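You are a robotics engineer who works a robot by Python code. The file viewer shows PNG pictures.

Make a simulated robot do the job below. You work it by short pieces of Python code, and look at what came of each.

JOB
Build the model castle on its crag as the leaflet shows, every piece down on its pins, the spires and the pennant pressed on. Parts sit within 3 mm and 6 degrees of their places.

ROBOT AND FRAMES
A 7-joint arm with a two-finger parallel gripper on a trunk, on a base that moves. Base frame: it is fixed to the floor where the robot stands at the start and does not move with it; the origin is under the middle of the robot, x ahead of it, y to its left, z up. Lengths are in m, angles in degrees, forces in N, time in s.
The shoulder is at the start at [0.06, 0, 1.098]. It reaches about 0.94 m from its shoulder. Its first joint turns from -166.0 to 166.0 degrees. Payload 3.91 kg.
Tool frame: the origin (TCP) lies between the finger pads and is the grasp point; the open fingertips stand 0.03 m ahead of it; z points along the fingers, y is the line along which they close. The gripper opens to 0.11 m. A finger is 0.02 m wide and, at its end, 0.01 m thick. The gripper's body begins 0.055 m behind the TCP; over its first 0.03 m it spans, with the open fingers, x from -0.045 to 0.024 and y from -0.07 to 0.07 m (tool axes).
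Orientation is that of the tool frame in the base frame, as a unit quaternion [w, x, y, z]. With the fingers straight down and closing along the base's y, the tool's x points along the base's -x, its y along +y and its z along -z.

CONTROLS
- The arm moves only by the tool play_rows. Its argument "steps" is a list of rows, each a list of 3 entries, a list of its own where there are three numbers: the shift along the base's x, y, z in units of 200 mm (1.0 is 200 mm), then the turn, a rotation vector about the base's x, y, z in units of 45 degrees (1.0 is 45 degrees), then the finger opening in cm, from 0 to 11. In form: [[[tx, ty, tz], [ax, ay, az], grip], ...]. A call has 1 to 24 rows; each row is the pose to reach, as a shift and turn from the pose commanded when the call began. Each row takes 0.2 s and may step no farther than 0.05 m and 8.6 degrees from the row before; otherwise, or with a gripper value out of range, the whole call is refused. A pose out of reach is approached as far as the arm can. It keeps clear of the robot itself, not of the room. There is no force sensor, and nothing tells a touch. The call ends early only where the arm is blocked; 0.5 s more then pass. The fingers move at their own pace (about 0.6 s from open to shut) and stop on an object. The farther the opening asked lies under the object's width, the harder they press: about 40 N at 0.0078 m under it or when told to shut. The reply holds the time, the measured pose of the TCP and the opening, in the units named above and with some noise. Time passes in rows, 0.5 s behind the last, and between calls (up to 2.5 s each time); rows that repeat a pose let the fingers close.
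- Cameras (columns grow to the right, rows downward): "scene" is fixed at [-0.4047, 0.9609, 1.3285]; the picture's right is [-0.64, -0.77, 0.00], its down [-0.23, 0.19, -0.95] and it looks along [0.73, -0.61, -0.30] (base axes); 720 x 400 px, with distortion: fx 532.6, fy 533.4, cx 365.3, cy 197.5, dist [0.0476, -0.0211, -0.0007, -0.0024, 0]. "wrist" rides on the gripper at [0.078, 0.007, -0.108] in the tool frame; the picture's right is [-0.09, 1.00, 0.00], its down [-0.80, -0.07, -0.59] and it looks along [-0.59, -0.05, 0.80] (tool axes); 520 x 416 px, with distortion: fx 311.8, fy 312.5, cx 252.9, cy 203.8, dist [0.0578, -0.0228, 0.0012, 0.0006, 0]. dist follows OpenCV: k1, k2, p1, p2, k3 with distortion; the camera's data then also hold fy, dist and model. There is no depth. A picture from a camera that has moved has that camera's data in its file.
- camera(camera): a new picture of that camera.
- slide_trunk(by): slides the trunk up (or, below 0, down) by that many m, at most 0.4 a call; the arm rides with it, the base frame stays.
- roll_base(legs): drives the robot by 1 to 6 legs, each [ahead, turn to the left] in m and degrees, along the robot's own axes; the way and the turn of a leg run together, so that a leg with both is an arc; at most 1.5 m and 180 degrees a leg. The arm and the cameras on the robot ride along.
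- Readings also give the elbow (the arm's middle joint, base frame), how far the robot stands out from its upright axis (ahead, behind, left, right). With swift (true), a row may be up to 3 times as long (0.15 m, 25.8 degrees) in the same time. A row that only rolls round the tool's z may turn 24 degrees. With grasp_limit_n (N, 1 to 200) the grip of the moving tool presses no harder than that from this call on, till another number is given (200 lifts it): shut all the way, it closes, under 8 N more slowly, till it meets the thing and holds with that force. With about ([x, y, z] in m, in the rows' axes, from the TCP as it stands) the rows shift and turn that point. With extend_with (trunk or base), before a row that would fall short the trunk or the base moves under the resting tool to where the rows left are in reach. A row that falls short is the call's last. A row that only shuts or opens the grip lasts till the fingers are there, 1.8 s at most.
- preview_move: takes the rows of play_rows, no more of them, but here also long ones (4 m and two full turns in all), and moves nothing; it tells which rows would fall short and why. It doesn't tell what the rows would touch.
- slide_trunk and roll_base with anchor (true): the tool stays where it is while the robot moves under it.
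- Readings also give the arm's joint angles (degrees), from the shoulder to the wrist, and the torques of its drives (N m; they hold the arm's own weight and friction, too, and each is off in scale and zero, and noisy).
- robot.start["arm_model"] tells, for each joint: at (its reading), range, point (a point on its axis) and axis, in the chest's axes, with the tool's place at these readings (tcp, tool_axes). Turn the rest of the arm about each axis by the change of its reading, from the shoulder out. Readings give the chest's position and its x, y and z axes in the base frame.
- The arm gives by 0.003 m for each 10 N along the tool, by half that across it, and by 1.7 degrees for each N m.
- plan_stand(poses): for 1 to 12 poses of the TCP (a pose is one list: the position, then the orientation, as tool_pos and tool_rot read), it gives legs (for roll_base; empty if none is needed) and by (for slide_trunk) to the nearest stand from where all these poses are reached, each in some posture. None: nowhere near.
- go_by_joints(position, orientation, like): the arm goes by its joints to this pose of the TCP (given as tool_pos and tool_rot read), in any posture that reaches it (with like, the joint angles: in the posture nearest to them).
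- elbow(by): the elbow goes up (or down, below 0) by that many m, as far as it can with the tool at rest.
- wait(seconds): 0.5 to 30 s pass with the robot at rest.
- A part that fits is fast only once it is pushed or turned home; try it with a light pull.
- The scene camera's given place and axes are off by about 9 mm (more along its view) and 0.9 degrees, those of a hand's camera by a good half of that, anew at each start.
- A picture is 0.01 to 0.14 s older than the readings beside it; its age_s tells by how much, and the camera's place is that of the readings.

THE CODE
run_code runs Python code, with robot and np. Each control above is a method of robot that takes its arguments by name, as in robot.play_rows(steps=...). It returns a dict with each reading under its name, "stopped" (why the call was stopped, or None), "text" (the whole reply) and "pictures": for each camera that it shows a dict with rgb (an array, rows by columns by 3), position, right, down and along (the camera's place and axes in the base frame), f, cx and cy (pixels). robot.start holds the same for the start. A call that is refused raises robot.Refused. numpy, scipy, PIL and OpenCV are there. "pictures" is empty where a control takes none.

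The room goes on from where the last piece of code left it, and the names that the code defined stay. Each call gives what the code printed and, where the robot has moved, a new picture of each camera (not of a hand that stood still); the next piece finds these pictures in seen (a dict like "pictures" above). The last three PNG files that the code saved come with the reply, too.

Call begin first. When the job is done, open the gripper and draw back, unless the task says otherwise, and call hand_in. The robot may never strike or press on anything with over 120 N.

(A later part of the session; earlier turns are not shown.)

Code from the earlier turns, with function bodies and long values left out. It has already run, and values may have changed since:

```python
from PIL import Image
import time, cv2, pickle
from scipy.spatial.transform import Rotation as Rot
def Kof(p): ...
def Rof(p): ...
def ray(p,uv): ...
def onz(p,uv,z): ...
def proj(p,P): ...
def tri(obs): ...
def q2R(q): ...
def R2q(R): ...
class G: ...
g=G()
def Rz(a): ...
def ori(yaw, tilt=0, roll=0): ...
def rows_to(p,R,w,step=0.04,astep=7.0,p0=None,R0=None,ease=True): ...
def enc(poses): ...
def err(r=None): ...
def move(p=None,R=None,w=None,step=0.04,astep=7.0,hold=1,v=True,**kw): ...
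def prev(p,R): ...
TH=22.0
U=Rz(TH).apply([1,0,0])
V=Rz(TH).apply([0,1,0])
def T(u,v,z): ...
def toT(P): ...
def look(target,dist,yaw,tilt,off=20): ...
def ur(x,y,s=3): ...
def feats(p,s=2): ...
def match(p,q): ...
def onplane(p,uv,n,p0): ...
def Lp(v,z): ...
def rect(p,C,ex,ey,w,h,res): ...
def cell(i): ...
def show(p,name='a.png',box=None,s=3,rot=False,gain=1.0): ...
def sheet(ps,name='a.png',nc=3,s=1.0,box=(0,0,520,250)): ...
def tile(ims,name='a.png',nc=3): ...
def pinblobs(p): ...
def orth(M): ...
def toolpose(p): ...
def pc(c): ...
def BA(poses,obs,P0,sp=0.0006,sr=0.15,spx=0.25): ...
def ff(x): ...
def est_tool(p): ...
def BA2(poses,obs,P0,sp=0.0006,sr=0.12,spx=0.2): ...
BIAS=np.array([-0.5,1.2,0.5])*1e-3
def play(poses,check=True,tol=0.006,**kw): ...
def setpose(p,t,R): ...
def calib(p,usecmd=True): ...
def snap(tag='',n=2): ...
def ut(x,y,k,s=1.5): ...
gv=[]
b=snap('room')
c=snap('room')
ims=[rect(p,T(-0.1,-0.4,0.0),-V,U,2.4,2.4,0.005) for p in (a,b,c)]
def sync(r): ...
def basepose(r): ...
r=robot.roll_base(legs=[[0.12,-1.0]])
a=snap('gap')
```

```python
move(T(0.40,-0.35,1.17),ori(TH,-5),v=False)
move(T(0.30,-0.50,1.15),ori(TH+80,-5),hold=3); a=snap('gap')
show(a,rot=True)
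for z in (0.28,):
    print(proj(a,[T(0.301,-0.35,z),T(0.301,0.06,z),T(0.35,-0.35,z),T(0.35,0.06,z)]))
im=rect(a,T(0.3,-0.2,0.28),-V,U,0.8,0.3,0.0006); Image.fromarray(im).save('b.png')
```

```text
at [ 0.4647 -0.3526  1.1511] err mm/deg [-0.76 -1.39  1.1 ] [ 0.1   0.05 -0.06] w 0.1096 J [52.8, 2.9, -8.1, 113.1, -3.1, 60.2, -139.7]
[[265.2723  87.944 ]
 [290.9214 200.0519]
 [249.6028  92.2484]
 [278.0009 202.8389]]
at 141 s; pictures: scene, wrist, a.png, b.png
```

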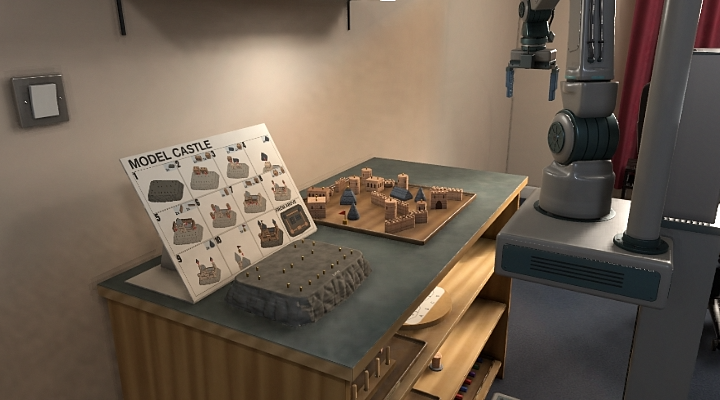

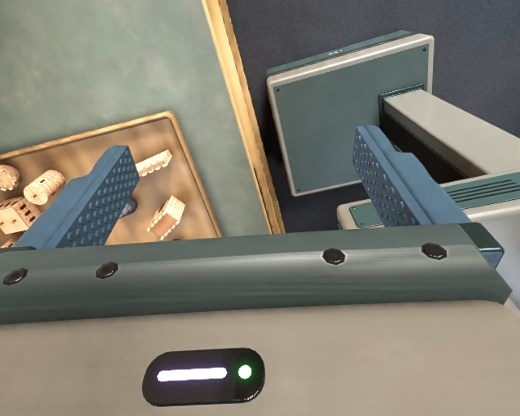

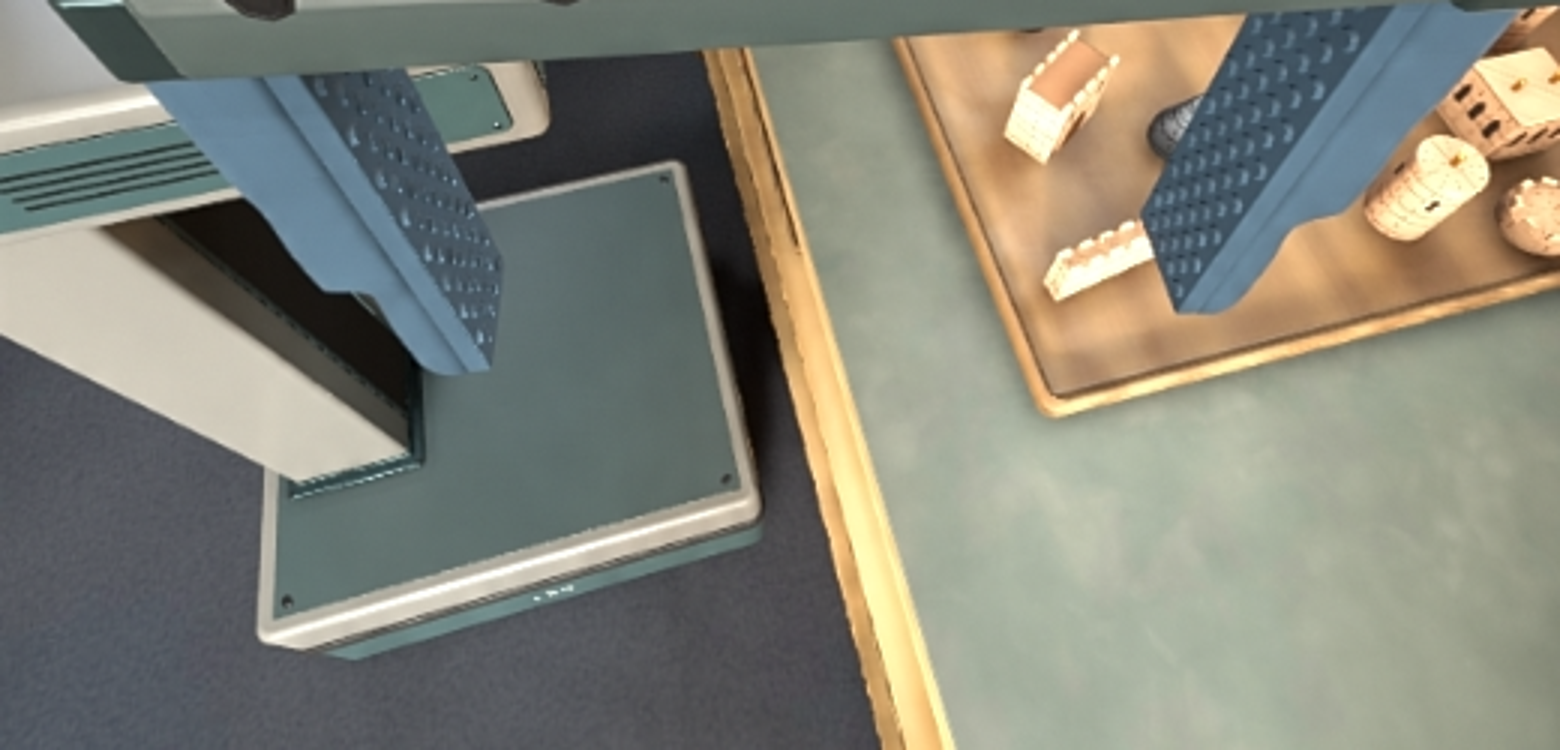

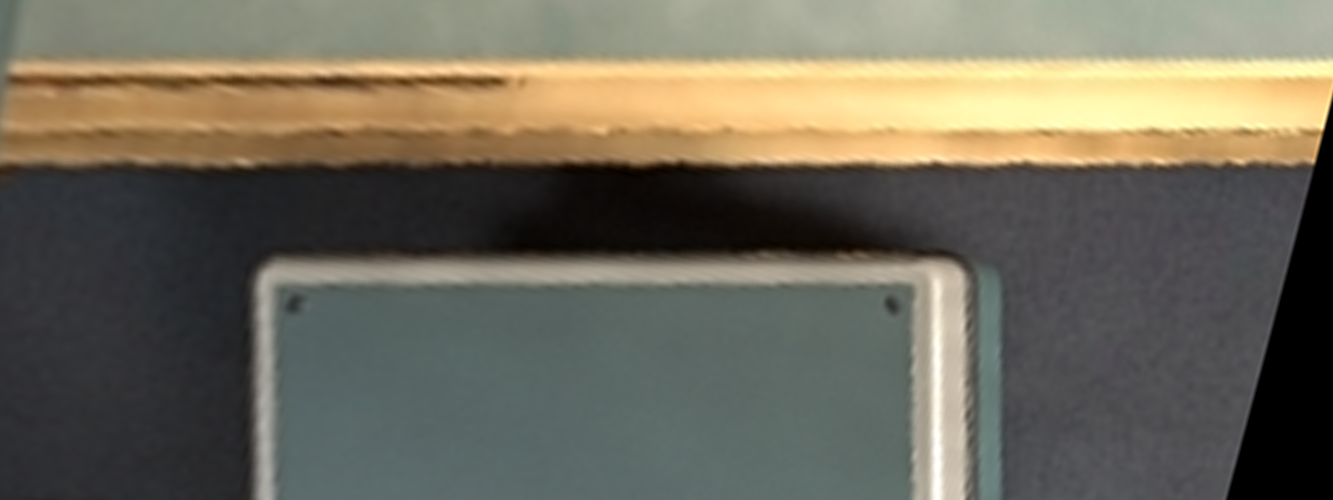

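```python
r=robot.roll_base(legs=[[0.030,0]]); sync(r); print(r['stopped'],basepose(r),toT(r['chest position']))
move(T(0.45,-0.40,1.12),ori(TH,0),v=False)
tv=[]
for u,v,yw,tl in [(0.53,-0.38,0,-10),(0.65,-0.38,0,-8),(0.77,-0.38,0,3),(0.79,-0.27,0,0),(0.79,-0.15,0,0),(0.65,-0.16,0,-10),(0.53,-0.16,0,-10)]:
    p,R=look(T(u,v,0.83),0.31,TH+yw,tl,off=20); move(p,R,hold=3); tv.append(snap('tray'))
sheet(tv,'a.png',2,1.5)
```

```text
None (array([ 0.08  , -0.1467]), 0.0) [ 0.0827 -0.1441  1.0976]
at [ 0.6414 -0.1563  1.0157] err mm/deg [1.1  2.39 0.31] [-0.25 -0.11  0.01] w 0.1096 J [28.2, 26.6, -1.0, 104.7, -5.6, 57.4, -25.9]
at [ 0.7437 -0.1144  1.0165] err mm/deg [-1.86  1.77  1.08] [-0.26 -0.22  0.21] w 0.1096 J [24.2, 38.5, 0.4, 83.2, -4.1, 65.4, -22.2]
at [ 0.8228 -0.0817  1.0128] err mm/deg [-1.26  2.75  1.21] [-0.08 -0.17 -0.08] w 0.1096 J [23.7, 45.1, 2.5, 71.3, -0.9, 60.6, -21.7]
at [0.8098 0.0303 1.0146] err mm/deg [-0.46  1.69  1.3 ] [-0.05 -0.36  0.01] w 0.1096 J [12.9, 46.0, 2.2, 69.1, -1.9, 64.7, -10.8]
at [0.7658 0.1412 1.0143] err mm/deg [0.5  1.33 1.  ] [-0.05 -0.36  0.01] w 0.1096 J [2.3, 44.0, 2.5, 73.1, -2.2, 62.8, 0.2]
at [0.6691 0.0902 1.0165] err mm/deg [-0.05 -0.04  1.11] [ 0.12 -0.16  0.21] w 0.1096 J [5.1, 33.6, 4.2, 92.4, -2.9, 63.9, -0.2]
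at [0.5571 0.0453 1.0169] err mm/deg [-0.79  0.01  1.51] [ 0.12 -0.16  0.21] w 0.1096 J [6.3, 18.8, 4.1, 117.7, -2.3, 53.4, -1.1]
at 155 s; pictures: scene, wrist, a.png
```

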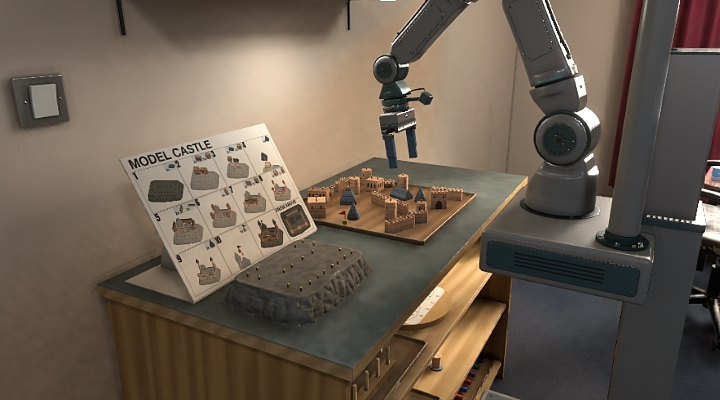

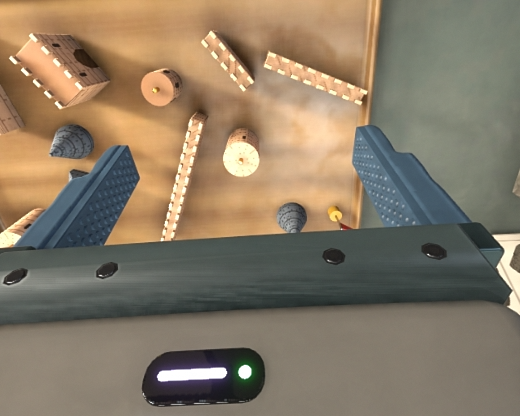

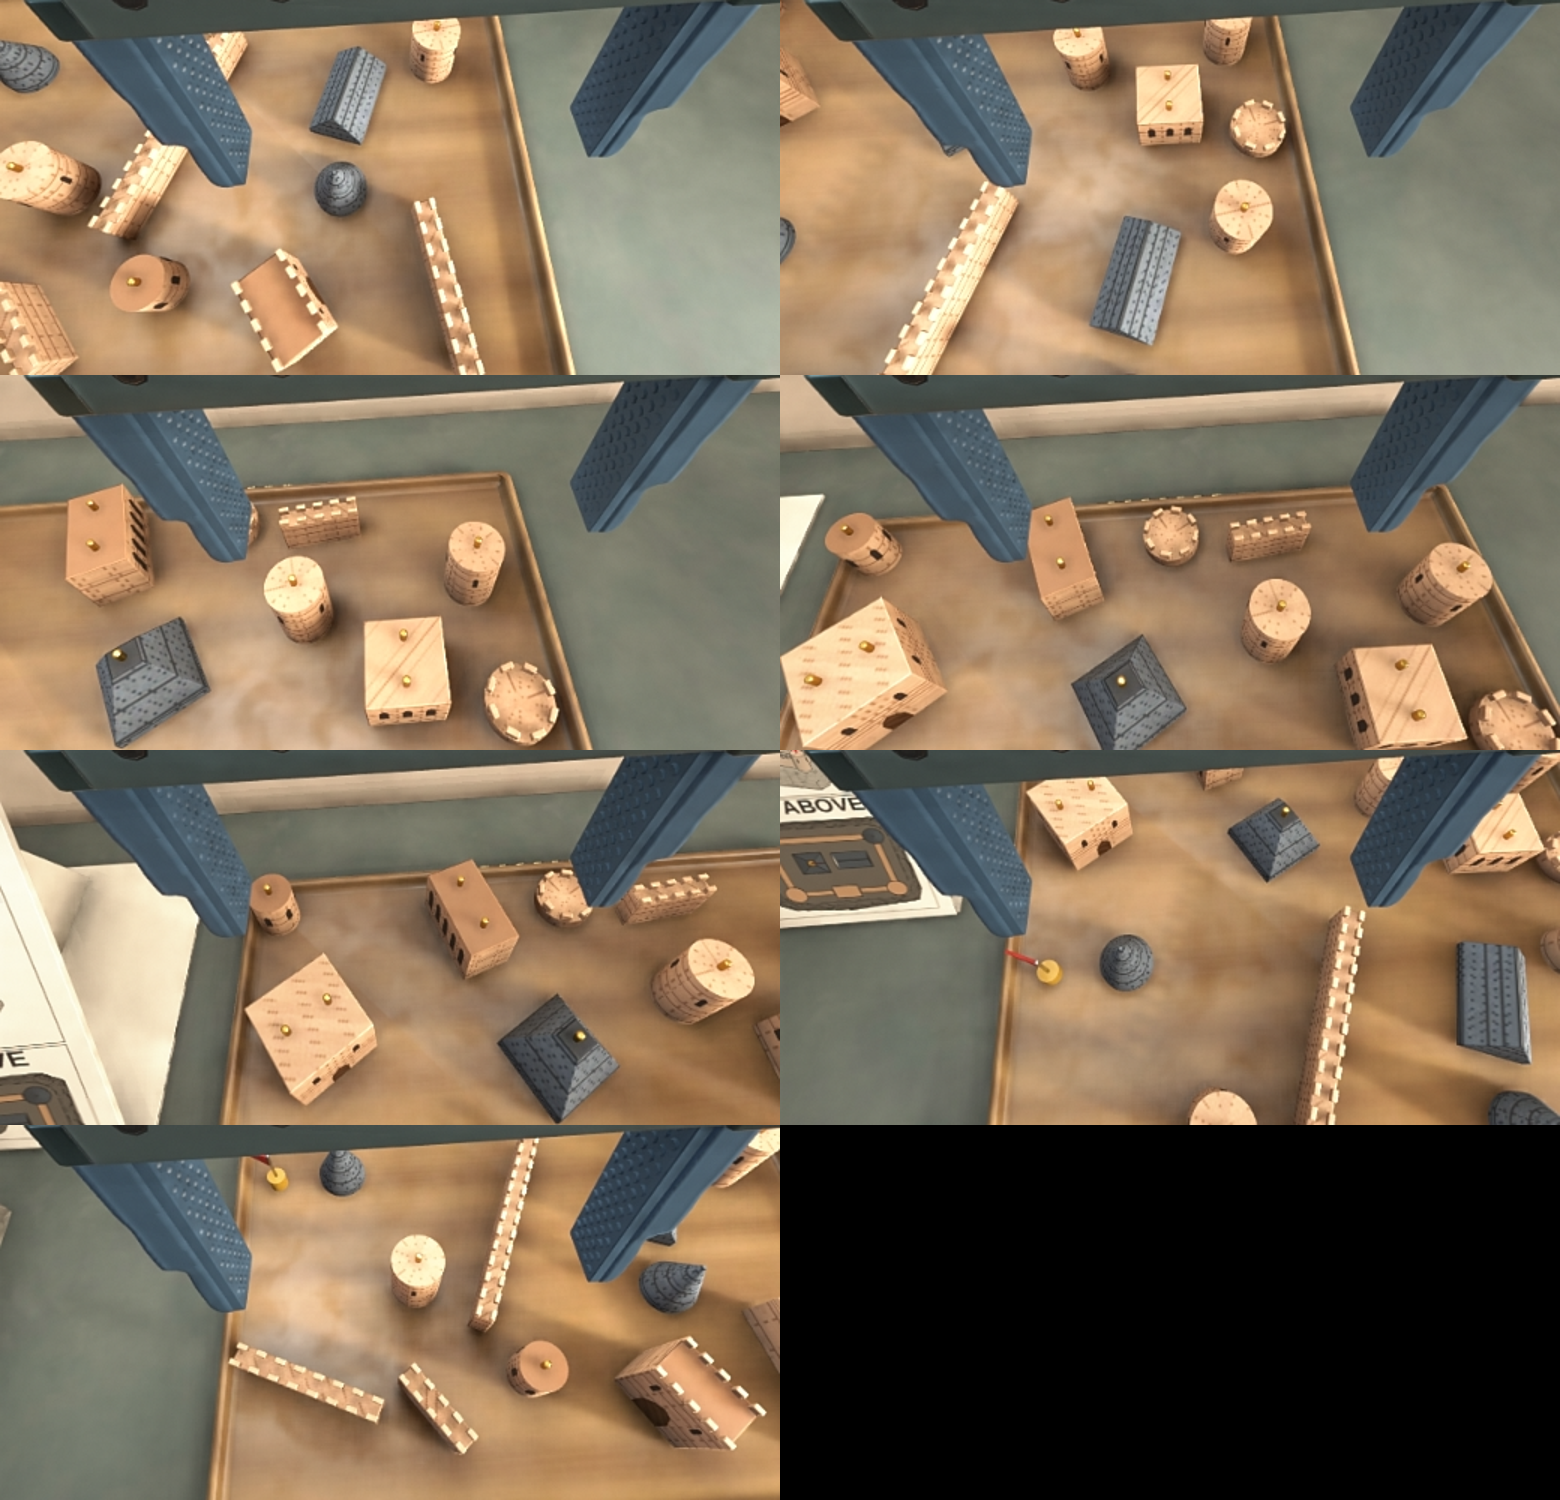

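```python
ov=[]
for u,v,yw,tl,ds in [(0.55,-0.17,0,30,0.27),(0.55,-0.37,0,30,0.27),(0.73,-0.38,0,30,0.27),(0.77,-0.26,0,30,0.27),(0.76,-0.14,0,30,0.27),(0.72,-0.16,70,20,0.27),(0.72,-0.36,70,20,0.27),(0.55,-0.36,70,20,0.27)]:
    p,R=look(T(u,v,0.84),ds,TH+yw,tl,off=20); move(p,R,hold=3,v=False); ov.append(snap('tray'))
sheet(ov,'a.png',2,1.5)
```

```text
Traceback (most recent call last):
  File "code30", line 4, in <module>
    p,R=look(T(u,v,0.84),ds,TH+yw,tl,off=20); move(p,R,hold=3,v=False); ov.append(snap('tray'))
                                              ~~~~^^^^^^^^^^^^^^^^^^^^
  File "code4", line 35, in move
    r=play(ps,**kw)
  File "code21", line 11, in play
    if 'every row is in reach' not in t: raise RuntimeError('preview: '+t)
                                         ^^^^^^^^^^^^^^^^^^^^^^^^^^^^^^^^^
RuntimeError: preview: would fall short: row 5, 6, 7, 8, 9 (row 5: joint 4 at its end (1 is at the shoulder); short by 0.009 m and 4.0 degrees; the last pose is in reach with the trunk moved by -0.15 m; with extend_with the robot looks for a place from which the rows are in reach)
at 155 s; pictures: scene, wrist
```

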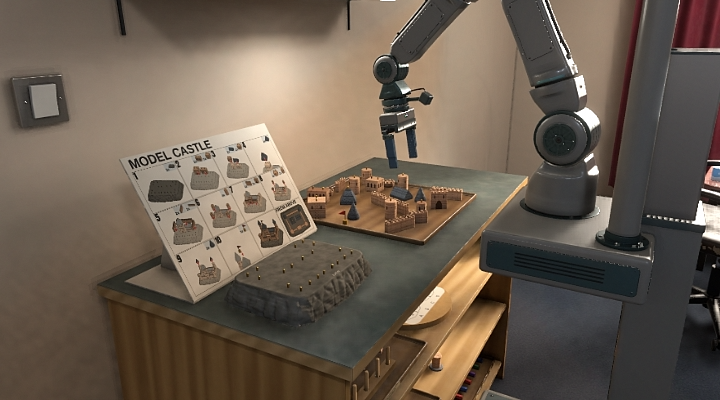

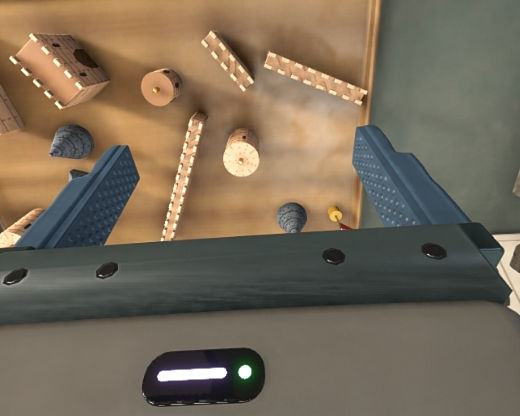

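```python
ov=[]
for u,v,yw,tl,ds in [(0.55,-0.17,-70,25,0.27),(0.55,-0.37,-70,25,0.27),(0.73,-0.38,0,30,0.27),(0.77,-0.26,0,30,0.27),(0.76,-0.14,0,30,0.27),(0.72,-0.16,70,20,0.27),(0.72,-0.36,70,20,0.27),(0.55,-0.36,70,20,0.27)]:
    p,R=look(T(u,v,0.84),ds,TH+yw,tl,off=20)
    try: move(p,R,hold=3,v=False); ov.append(snap('tray'))
    except RuntimeError as ex: print(u,v,ex)
sheet(ov,'a.png',2,1.5)
```

```text
at 172 s; pictures: scene, wrist, a.png
```

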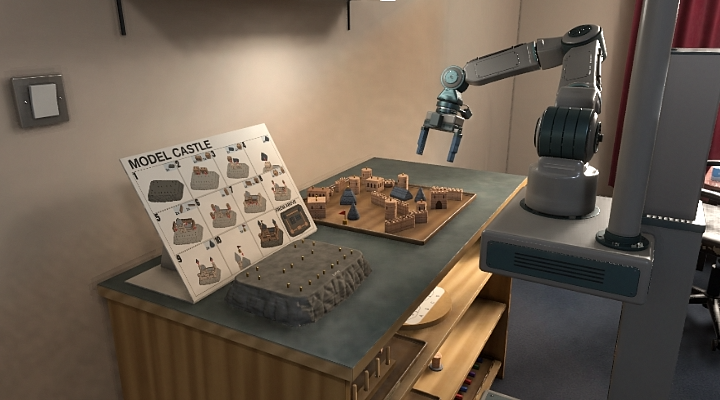

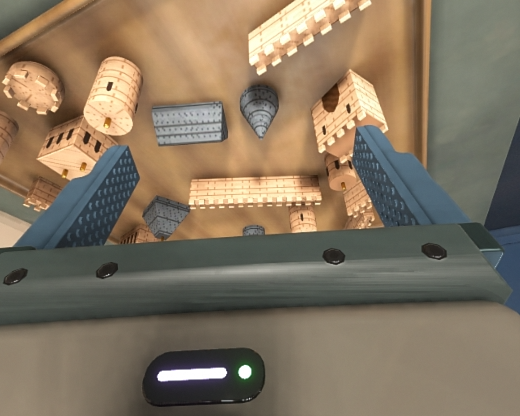

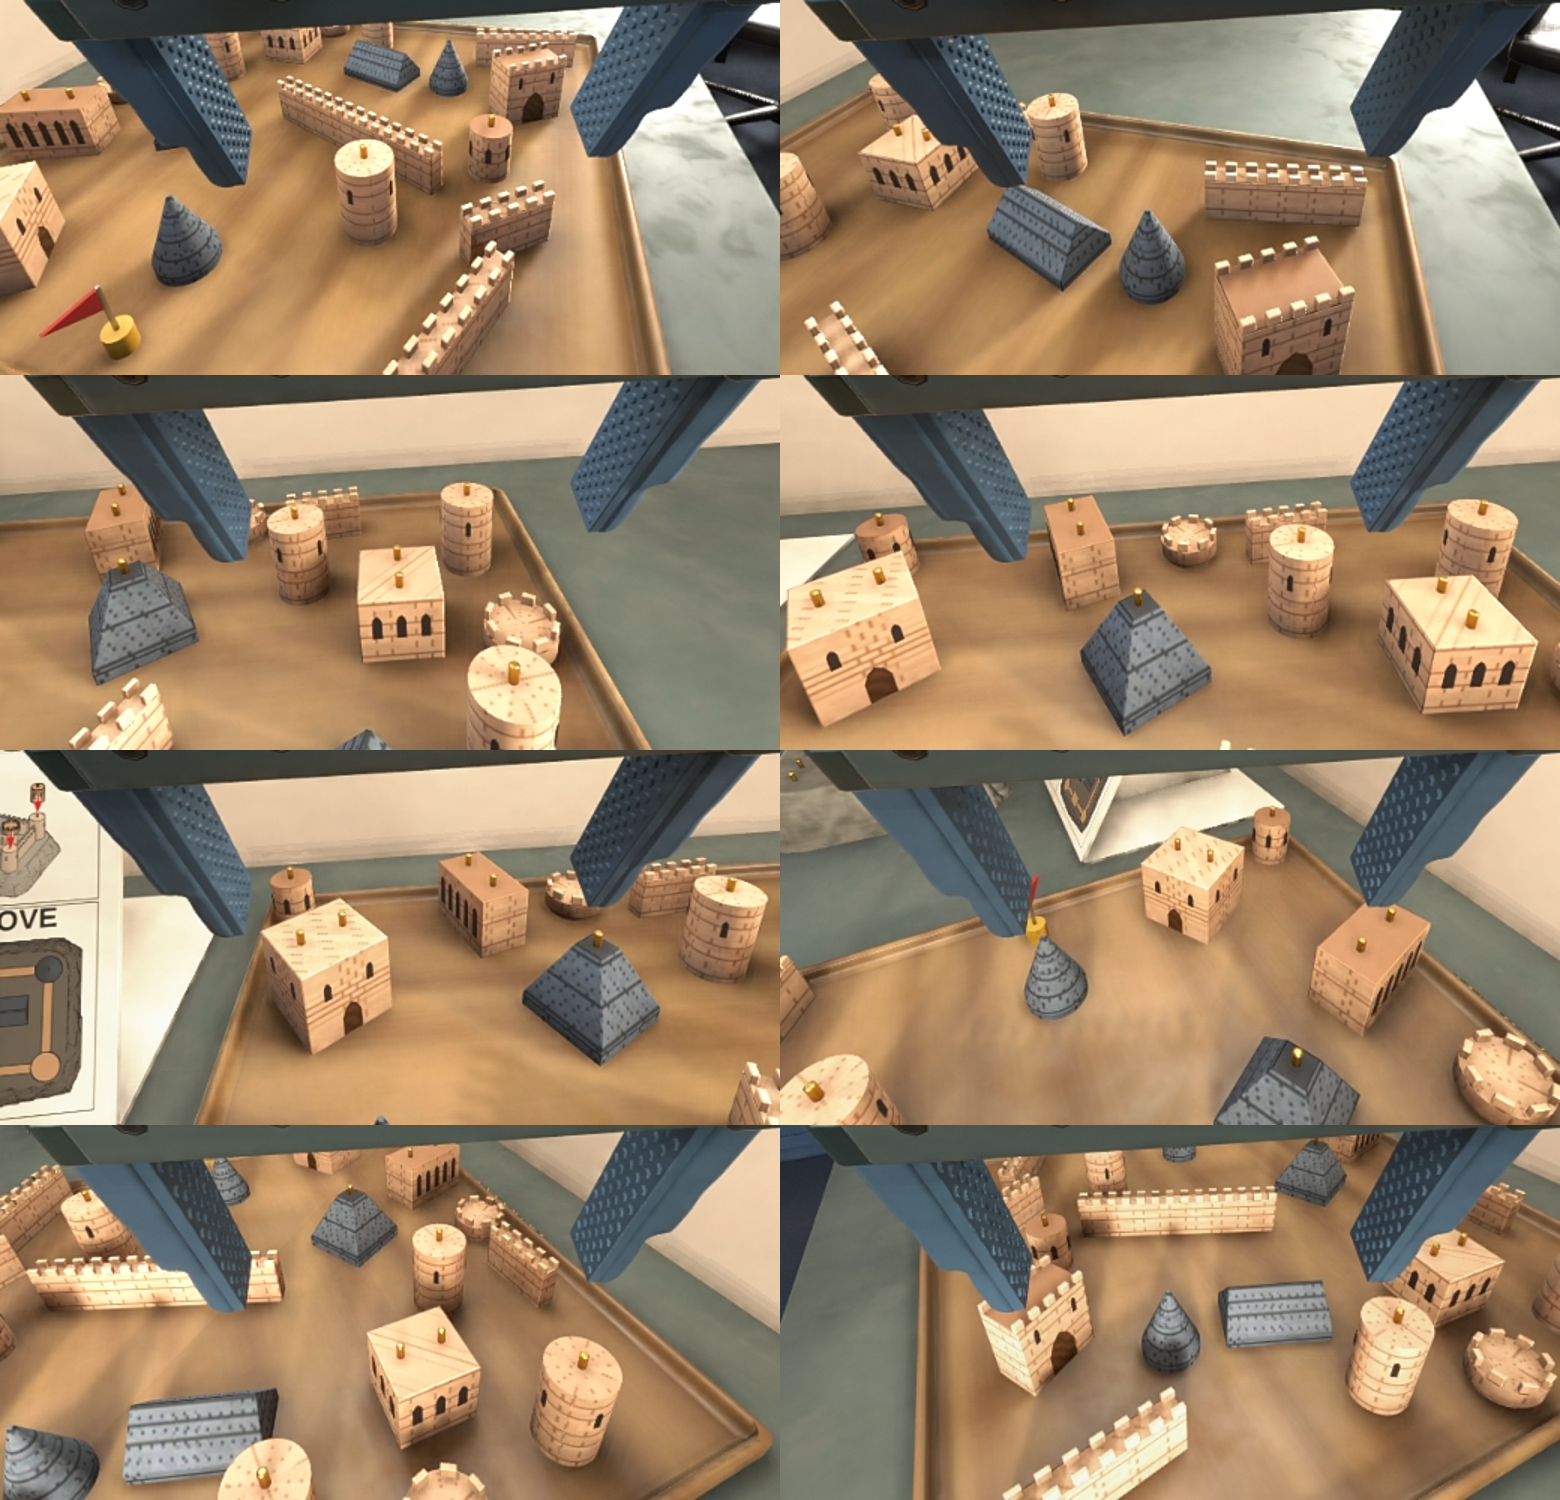

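```python
def sp(lst,k,x,y): return (lst[k],ur(x-780*(k%2),y-375*(k//2),1.5))
def tr(name,*o):
    X,e=tri([sp(tv if s[0]=='t' else ov,int(s[1]),x,y) for s,x,y in o]); print(name,(toT(X)*1e3).round(1),np.round(e,1)); return toT(X)*1e3
tr('keep p1',('t4',285,1029),('o4',300,935),('o5',1178,842)); tr('keep p2',('t4',327,998),('o4',342,916),('o5',1210,854))
tr('keep bottom',('t4',305,1104),('o4',313,1054),('t5',1080,868)); tr('keep top',('t4',293,1077),('o4',301,978),('t5',1067,839)); tr('keep top2',('t4',373,1020),('o4',388,939))
tr('hall p1',('t4',460,880),('t3',1048,519),('o4',468,857),('o5',1391,911)); tr('hall p2',('t4',484,922),('t3',1060,562),('o4',492,879),('o5',1361,943))
tr('hall bot',('t4',472,977),('o4',483,957),('o3',1069,610)); tr('hall top',('t4',478,953),('o4',483,905),('o3',1064,556)); tr('hall top2',('t4',518,937),('o4',528,889),('o3',1115,539))
tr('up p1',('t2',403,633),('o2',396,550),('o6',441,1333)); tr('up p2',('t2',406,680),('o2',399,578),('o6',400,1349))
tr('up top',('t2',451,706),('o2',444,596),('o6',403,1397)); tr('up top2',('t2',365,711),('o2',357,602),('o6',367,1338))
tr('pyr',('t3',1121,681),('t4',579,1036),('o4',598,937),('o5',1296,1054)); tr('pyr c',('t4',557,1122),('o4',600,1064),('o3',1125,735)); tr('pyr c2',('t4',618,1068),('o4',659,1020),('o3',1210,683))
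tr('TA',('t6',418,1258),('o0',364,149),('t0',14,166)); tr('TB',('t2',292,579),('t3',1281,604),('o3',1301,531),('o6',438,1232)); tr('TC',('t2',478,541),('o2',466,489),('o6',582,1358)); tr('TD',('t1',1244,206),('o2',513,670),('o7',1398,1313))
tr('tur1',('t6',546,1364),('t0',133,281),('o0',491,119)); tr('tur2',('t4',267,887),('o4',290,871),('o5',1272,811))
tr('sp1',('t6',343,1150),('o0',169,197),('o5',1047,938)); tr('sp2',('o1',1148,211),('o7',1168,1292),('t0',339,173))
tr('cr1',('t3',1171,531),('o3',1189,530),('o6',480,1210)); tr('cr2',('t2',521,697),('o7',1511,1357),('t1',1258,122))
tr('roof a',('t0',331,123),('o1',1077,232),('o7',1228,1295)); tr('roof b',('t0',359,48),('o1',1019,187),('o7',1325,1289))
tr('pen',('t5',1049,970),('o0',119,328),('t6',277,1177))
tr('long a',('t6',484,1318),('o0',437,142),('o7',1080,1197)); tr('long b',('t5',1355,908),('o0',283,79),('o7',1274,1190))
tr('sideL a',('t6',379,1413),('o0',502,247))
tr('sideR a',('t0',424,200),('o1',1208,165),('o7',1176,1395))
tr('shortF a',('t6',408,1370),('o0',468,211)); tr('shortF b',('t6',470,1444),('o0',549,186))
tr('shortB a',('t2',280,512),('t3',1229,523),('o6',493,1227)); tr('shortB b',('t2',356,502),('t3',1310,516),('o6',553,1269))
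tr('gate a',('t0',280,252),('o1',1219,263),('t6',693,1340)); tr('gate b',('t0',234,285),('o1',1243,325));tr('gate c',('t0',279,368),('o1',1351,290),('t6',732,1447))
```

```text
keep p1 [751.8 -94.  875.4] [0.3 0.3 0.2]
keep p2 [ 764.5 -114.4  875.7] [0.4 0.3 0.3]
keep bottom [726.6 -98.2 824.2] [1.4 1.  1.6]
keep top [732.  -97.2 865. ] [0.9 2.2 1.4]
keep top2 [ 754.5 -137.5  866.6] [0.1 0.1]
hall p1 [ 830.9 -195.6  870.1] [0.3 1.2 0.6 0.5]
hall p2 [ 802.8 -204.9  868.7] [0.2 0.9 0.8 0.8]
hall bot [ 785.8 -197.8  824.7] [2.6 2.2 0.6]
hall top [ 788.3 -198.   860.1] [2.3 2.8 0.7]
hall top2 [ 794.9 -225.3  864.1] [1.7 1.2 1.9]
up p1 [ 735.3 -381.9  868.1] [0.2 0.4 0.3]
up p2 [ 713.3 -381.6  867.5] [0.  0.1 0.1]
up top [ 703.3 -402.4  863.2] [3.  0.3 3.2]
up top2 [ 703.7 -361.4  861.2] [1.2 2.4 2.3]
pyr [ 737.7 -239.8  871.3] [1.2 0.4 0.3 1.1]
pyr c [ 707.6 -232.3  823.3] [0.7 1.  1. ]
pyr c2 [ 729.4 -273.   823.8] [0.8 0.7 0.9]
TA [ 569.8 -178.2  880.1] [0.5 0.4 0.5]
TB [ 764.5 -324.8  880.8] [0.6 1.  0.6 0.3]
TC [ 778.4 -428.3  879.3] [0.6 0.4 0.5]
TD [ 644.4 -417.2  879.6] [0.9 0.5 1.3]
tur1 [ 508.4 -243.6  866. ] [0.8 0.6 0.3]
tur2 [837.9 -75.  865.1] [0.9 0.3 1. ]
sp1 [ 658.6 -133.5  867.9] [3.3 2.1 2.6]
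sp2 [ 554.3 -349.1  869.8] [1.3 1.4 1.7]
cr1 [ 830.2 -271.7  843.3] [0.6 0.5 0.2]
cr2 [ 706.7 -441.3  842.7] [0.7 1.9 1. ]
roof a [ 593.4 -344.8  848.8] [0.7 0.8 0.7]
roof b [ 645.  -366.8  850.7] [2.6 3.6 1.6]
pen [656.1 -84.3 835.9] [0.7 0.9 0.5]
long a [ 537.4 -216.4  860.7] [2.1 2.1 1.1]
long b [ 673.7 -273.7  859.3] [1.  0.3 0.7]
sideL a [ 492.5 -150.1  858.9] [0.5 0.6]
sideR a [ 536.4 -398.9  860.3] [0.9 0.2 1.1]
shortF a [ 511.7 -167.5  860.1] [0.6 0.6]
shortF b [ 473.2 -196.5  859.8] [1.3 1.1]
shortB a [ 821.8 -307.9  856.4] [1.6 4.  4.7]
shortB b [ 825.3 -359.6  857.2] [0.9 1.4 1.5]
gate a [ 514.  -320.4  877.8] [0.5 0.2 0.3]
gate b [ 500.8 -298.1  876.2] [0.4 0.5]
gate c [ 464.  -321.8  876.1] [0.3 0.7 0.8]
at 172 s; pictures: none, as the robot has not moved
```

```python
from scipy.spatial import ConvexHull
RT=Rz(-TH)
def camT(p): return RT.apply(p['position'])*1e3, RT.as_matrix()@Rof(p)
def prism(rings,nseg=None,smooth=False,skip=()):
    # rings: list of (n,3) arrays, counter-clockwise, bottom to top. returns segments [p0,p1,n1,n2,sil]
    out=[];n=len(rings[0]);m=len(rings)
    fn=[]
    for k in range(m-1):
        a,b=rings[k],rings[k+1]; N=np.cross(np.roll(a,-1,0)-a,b-a); fn.append(N/(np.linalg.norm(N,axis=1)[:,None]+1e-12))
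    for k in range(m):
        if k in skip: continue
        a=rings[k];b=np.roll(a,-1,0); n1=fn[k-1] if k>0 else fn[0]; n2=fn[k] if k<m-1 else np.tile([0,0,1.],(n,1))
        out.append((a,b,n1,n2,np.zeros(n)))
    for k in range(m-1): out.append((rings[k],rings[k+1],np.roll(fn[k],1,0),fn[k],np.full(n,float(smooth))))
    return [np.concatenate(x) for x in zip(*out)],np.concatenate(rings)
def rq(L,W,z,x=0,y=0): return np.array([[x-L/2,y-W/2,z],[x+L/2,y-W/2,z],[x+L/2,y+W/2,z],[x-L/2,y+W/2,z]])
def rc(D,z,x=0,y=0,n=32):
    a=np.arange(n)*2*np.pi/n; r=D/2*(1+0.33*(np.pi/n)**2); return np.c_[x+r*np.cos(a),y+r*np.sin(a),np.full(n,z)]
def pinp(x,z,d): return prism([rc(DIM['pin']['D'],z,x,0,12),rc(DIM['pin']['D'],z+DIM['pin']['H']-1,x,0,12)],smooth=True,skip=(0,1))
def parts(t,d):
    if t in('keep','hall','upper'): return [prism([rq(d['L'],d['W'],0),rq(d['L'],d['W'],d['H'])]),pinp(-d['S']/2,d['H'],d),pinp(d['S']/2,d['H'],d)]
    if t in('tower','turret'): return [prism([rc(d['D'],0),rc(d['D'],d['H'])],smooth=True),pinp(0,d['H'],d)]
    if t=='spire': return [prism([rc(d['D'],0),rc(d['D'],d['h']),rc(d['d'],d['H'])],smooth=True,skip=(1,2))]
    if t=='crown': return [prism([rc(d['D'],0),rc(d['D'],d['H'])],smooth=True)]
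    if t=='pen': return [prism([rc(d['D'],0,n=16),rc(d['D'],d['H'],n=16)],smooth=True),prism([rc(2.4,d['H'],n=12),rc(2.4,d['P'],n=12)],smooth=True,skip=(0,1))]
    if t=='pyr': return [prism([rq(d['L'],d['L'],0),rq(d['L'],d['L'],d['h']),rq(d['d'],d['d'],d['H'])]),pinp(0,d['H'],d)]
    if t=='roof': return [prism([rq(d['L'],d['W'],0),rq(d['L'],d['W'],d['h']),rq(d['L'],d['d'],d['H'])])]
    if t in('long','side','short','gate'):
        n={'long':13,'side':8,'short':5,'gate':5}[t]; o=[prism([rq(d['L'],d['W'],0),rq(d['L'],d['W'],d['H'])],skip=(1,))]
        for i in range(n):
            for s in(-1,1):
                x=(i-(n-1)/2)*d['pitch']; y=s*(d['W']-d['mt'])/2
                o.append(prism([rq(d['ml'],d['mt'],d['H'],x,y),rq(d['ml'],d['mt'],d['H']+d['mh'],x,y)],skip=(0,)))
        return o
DIM={'pin':dict(D=4.4,H=8.),'keep':dict(L=46,W=46,H=44,S=24),'hall':dict(L=58,W=32,H=38,S=29.5),'upper':dict(L=42,W=42,H=37,S=22),'tower':dict(D=31,H=49),'turret':dict(D=25,H=35),
'spire':dict(D=32,h=7,d=2.5,H=45),'crown':dict(D=35,H=15),'pen':dict(D=14,H=12,P=40),'pyr':dict(L=46,h=7,d=13,H=41),'roof':dict(L=60,W=36,h=6,d=2,H=27),
'long':dict(L=149,W=12,H=32,pitch=11.5,ml=6.3,mt=3,mh=5),'side':dict(L=90,W=12,H=32,pitch=11.3,ml=6.3,mt=3,mh=5),'short':dict(L=51,W=12,H=32,pitch=10.2,ml=5.7,mt=3,mh=5),'gate':dict(L=46,W=27,H=48,pitch=9.3,ml=5,mt=3,mh=5)}
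DIM={t:{k:float(v) for k,v in d.items()} for t,d in DIM.items()}
ZT=823.5
def ang(a,b): return np.degrees(np.arctan2(b[1]-a[1],b[0]-a[0]))
def mid(a,b): return [(a[0]+b[0])/2,(a[1]+b[1])/2,ZT,ang(a,b),0,0]
def oz(s,x,y,z): 
    p,uv=sp(tv if s[0]=='t' else ov,int(s[1]),x,y); return toT(onz(p,uv,z*1e-3)[0])*1e3
PC={'keep':('keep',mid((751.8,-94),(764.5,-114.4))),'hall':('hall',mid((830.9,-195.6),(802.8,-204.9))),'upper':('upper',mid((735.3,-381.9),(713.3,-381.6))),
'pyr':('pyr',[737.7,-239.8,ZT,ang((707.6,-232.3),(729.4,-273)),0,0]),'roof':('roof',mid((593.4,-344.8),(646,-367))),
'TA':('tower',[569.8,-178.2,ZT,0,0,0]),'TB':('tower',[764.5,-324.8,ZT,0,0,0]),'TC':('tower',[778.4,-428.3,ZT,0,0,0]),'TD':('tower',[644.4,-417.2,ZT,0,0,0]),
'tur1':('turret',[508.4,-243.6,ZT,0,0,0]),'tur2':('turret',[837.9,-75,ZT,0,0,0]),'sp1':('spire',[658.6,-133.5,ZT,0,0,0]),'sp2':('spire',[554.3,-349.1,ZT,0,0,0]),
'cr1':('crown',[830.2,-271.7,ZT,0,0,0]),'cr2':('crown',[706.7,-441.3,ZT,0,0,0]),'pen':('pen',[656.1,-84.3,ZT,0,0,0]),
'long':('long',mid((537.4,-216.4),(673.7,-273.7))),'sideA':('side',mid((492.5,-150.1),oz('t6',234,1354,860))),'sideB':('side',mid((536.4,-398.9),oz('o1',1366,174,860))),
'shortA':('short',mid((511.7,-167.5),(473.2,-196.5))),'shortB':('short',mid((821.8,-307.9),(825.3,-359.6))),'gate':('gate',[489,-321,ZT,ang((500.8,-298.1),(464,-321.8)),0,0])}
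PC={k:dict(t=t,x=np.array(x,float)) for k,(t,x) in PC.items()}
def Rp(x): return (Rot.from_rotvec(np.radians([x[4],x[5],0]))*Rz(x[3])).as_matrix()
_nsub={}
def segs(t,d):
    ps=parts(t,d); a,b,n1,n2,sil=[np.concatenate(x) for x in zip(*[p[0] for p in ps])]
    if t not in _nsub:
        n=np.maximum(1,np.round(np.linalg.norm(b-a,axis=1)/5).astype(int)); idx=np.repeat(np.arange(len(a)),n); k=np.concatenate([np.arange(i) for i in n])
        _nsub[t]=(idx,(k/n[idx])[:,None],((k+1)/n[idx])[:,None])
    idx,t0,t1=_nsub[t]; D=(b-a)[idx]
    return a[idx]+D*t0,a[idx]+D*t1,n1[idx],n2[idx],sil[idx]
def hulls(t,d): return [ConvexHull(p[1]).equations for p in parts(t,d)]
_hc={}
def whulls(pcs):
    out=[]
    for pc_ in pcs:
        key=(pc_['t'],tuple(DIM[pc_['t']].values()))
        if key not in _hc: _hc[key]=[np.unique(h.round(5),axis=0) for h in hulls(pc_['t'],DIM[pc_['t']])]
        R=Rp(pc_['x'])
        for h in _hc[key]:
            n=h[:,:3]@R.T; out.append((np.c_[n,h[:,3]-n@pc_['x'][:3]],pc_['x'][:3]))
    return out
def fingerhulls(p):
    w=p['width']*1e3/2+0.3; R=(RT*p['R']).as_matrix(); t=RT.apply(p['t'])*1e3; out=[]
    for s in(-1,1):
        for (x0,x1,y0,y1,z0,z1) in [(-11,11,w,w+11.5,-56,31),(-11.5,11.5,w,w+19,-56,11)]:
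            P=np.array([[x,s*y,z] for x in(x0,x1) for y in(y0,y1) for z in(z0,z1)])@R.T+t; out.append((np.unique(ConvexHull(P).equations.round(5),axis=0),None))
    return out
def occl(o,P,H,eps=0.25):
    D=P-o; occ=np.zeros(len(P),bool)
    for h,c in H:
        if c is not None:
            m=P.mean(0)-o; m/=np.linalg.norm(m); q=c-o
            if np.linalg.norm(q-(q@m)*m)>190: continue
        den=D@h[:,:3].T; num=-(h[:,:3]@o+h[:,3]+(eps if c is not None else 0))
        with np.errstate(divide='ignore',invalid='ignore'): tt=num/den
        t0=np.where(den<0,tt,-np.inf).max(1); t1=np.where(den>0,tt,np.inf).min(1)
        occ|=(t0<t1)&(t0<1)&(t1>0)
    return occ
def pj(o,R,P): return pc((P-o)@R)
def inview(uv): return (uv[:,0]>4)&(uv[:,0]<515)&(uv[:,1]>4)&(uv[:,1]<242-uv[:,0]*0.052)
def visible(p,piece,H):
    o,Rc=camT(p); R=Rp(piece['x']); a,b,n1,n2,sil=segs(piece['t'],DIM[piece['t']]); a=a@R.T+piece['x'][:3]; b=b@R.T+piece['x'][:3]; m=(a+b)/2; v=o-m
    f1=((n1@R.T)*v).sum(1)>0; f2=((n2@R.T)*v).sum(1)>0
    c=(m-o)@Rc; ok=np.where(sil>0,f1^f2,f1|f2)&(c[:,2]>30)&(abs(c[:,0])<c[:,2])&(abs(c[:,1])<c[:,2])
    i=np.where(ok)[0]
    if len(i): i=i[inview(pj(o,Rc,m[i]))]
    if len(i): i=i[~occl(o,m[i],H)]
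    return i,a[i],b[i]
def overlay(p,pcs,box=None,s=3,others=None,col=(0,255,0),extra=None,gain=1.0,rot=True):
    if box is None: box=(0,0,520,250)
    im=np.array(show(p,None,box=box,s=s,gain=gain)); o,Rc=camT(p); H=whulls(others if others is not None else pcs)+fingerhulls(p)
    def px(uv): return ((np.array(uv)+.5-box[:2])*s-.5)
    for pc_ in pcs:
        i,a,b=visible(p,pc_,H)
        if len(i)==0: continue
        for x,y in zip(px(pj(o,Rc,a*.75+b*.25)),px(pj(o,Rc,a*.25+b*.75))): cv2.line(im,tuple((x*16).astype(int)),tuple((y*16).astype(int)),col,1,cv2.LINE_AA,4)
    if extra is not None:
        for x in px(pj(o,Rc,np.array(extra,float).reshape(-1,3))): cv2.circle(im,tuple((x*16).astype(int)),24,(255,0,0),-1,cv2.LINE_AA,4)
    return np.ascontiguousarray(im[::-1,::-1]) if rot else im
tile([overlay(p,list(PC.values())) for p in (ov[0],ov[3])],'a.png',1)
```

```text
at 172 s; pictures: a.png
```

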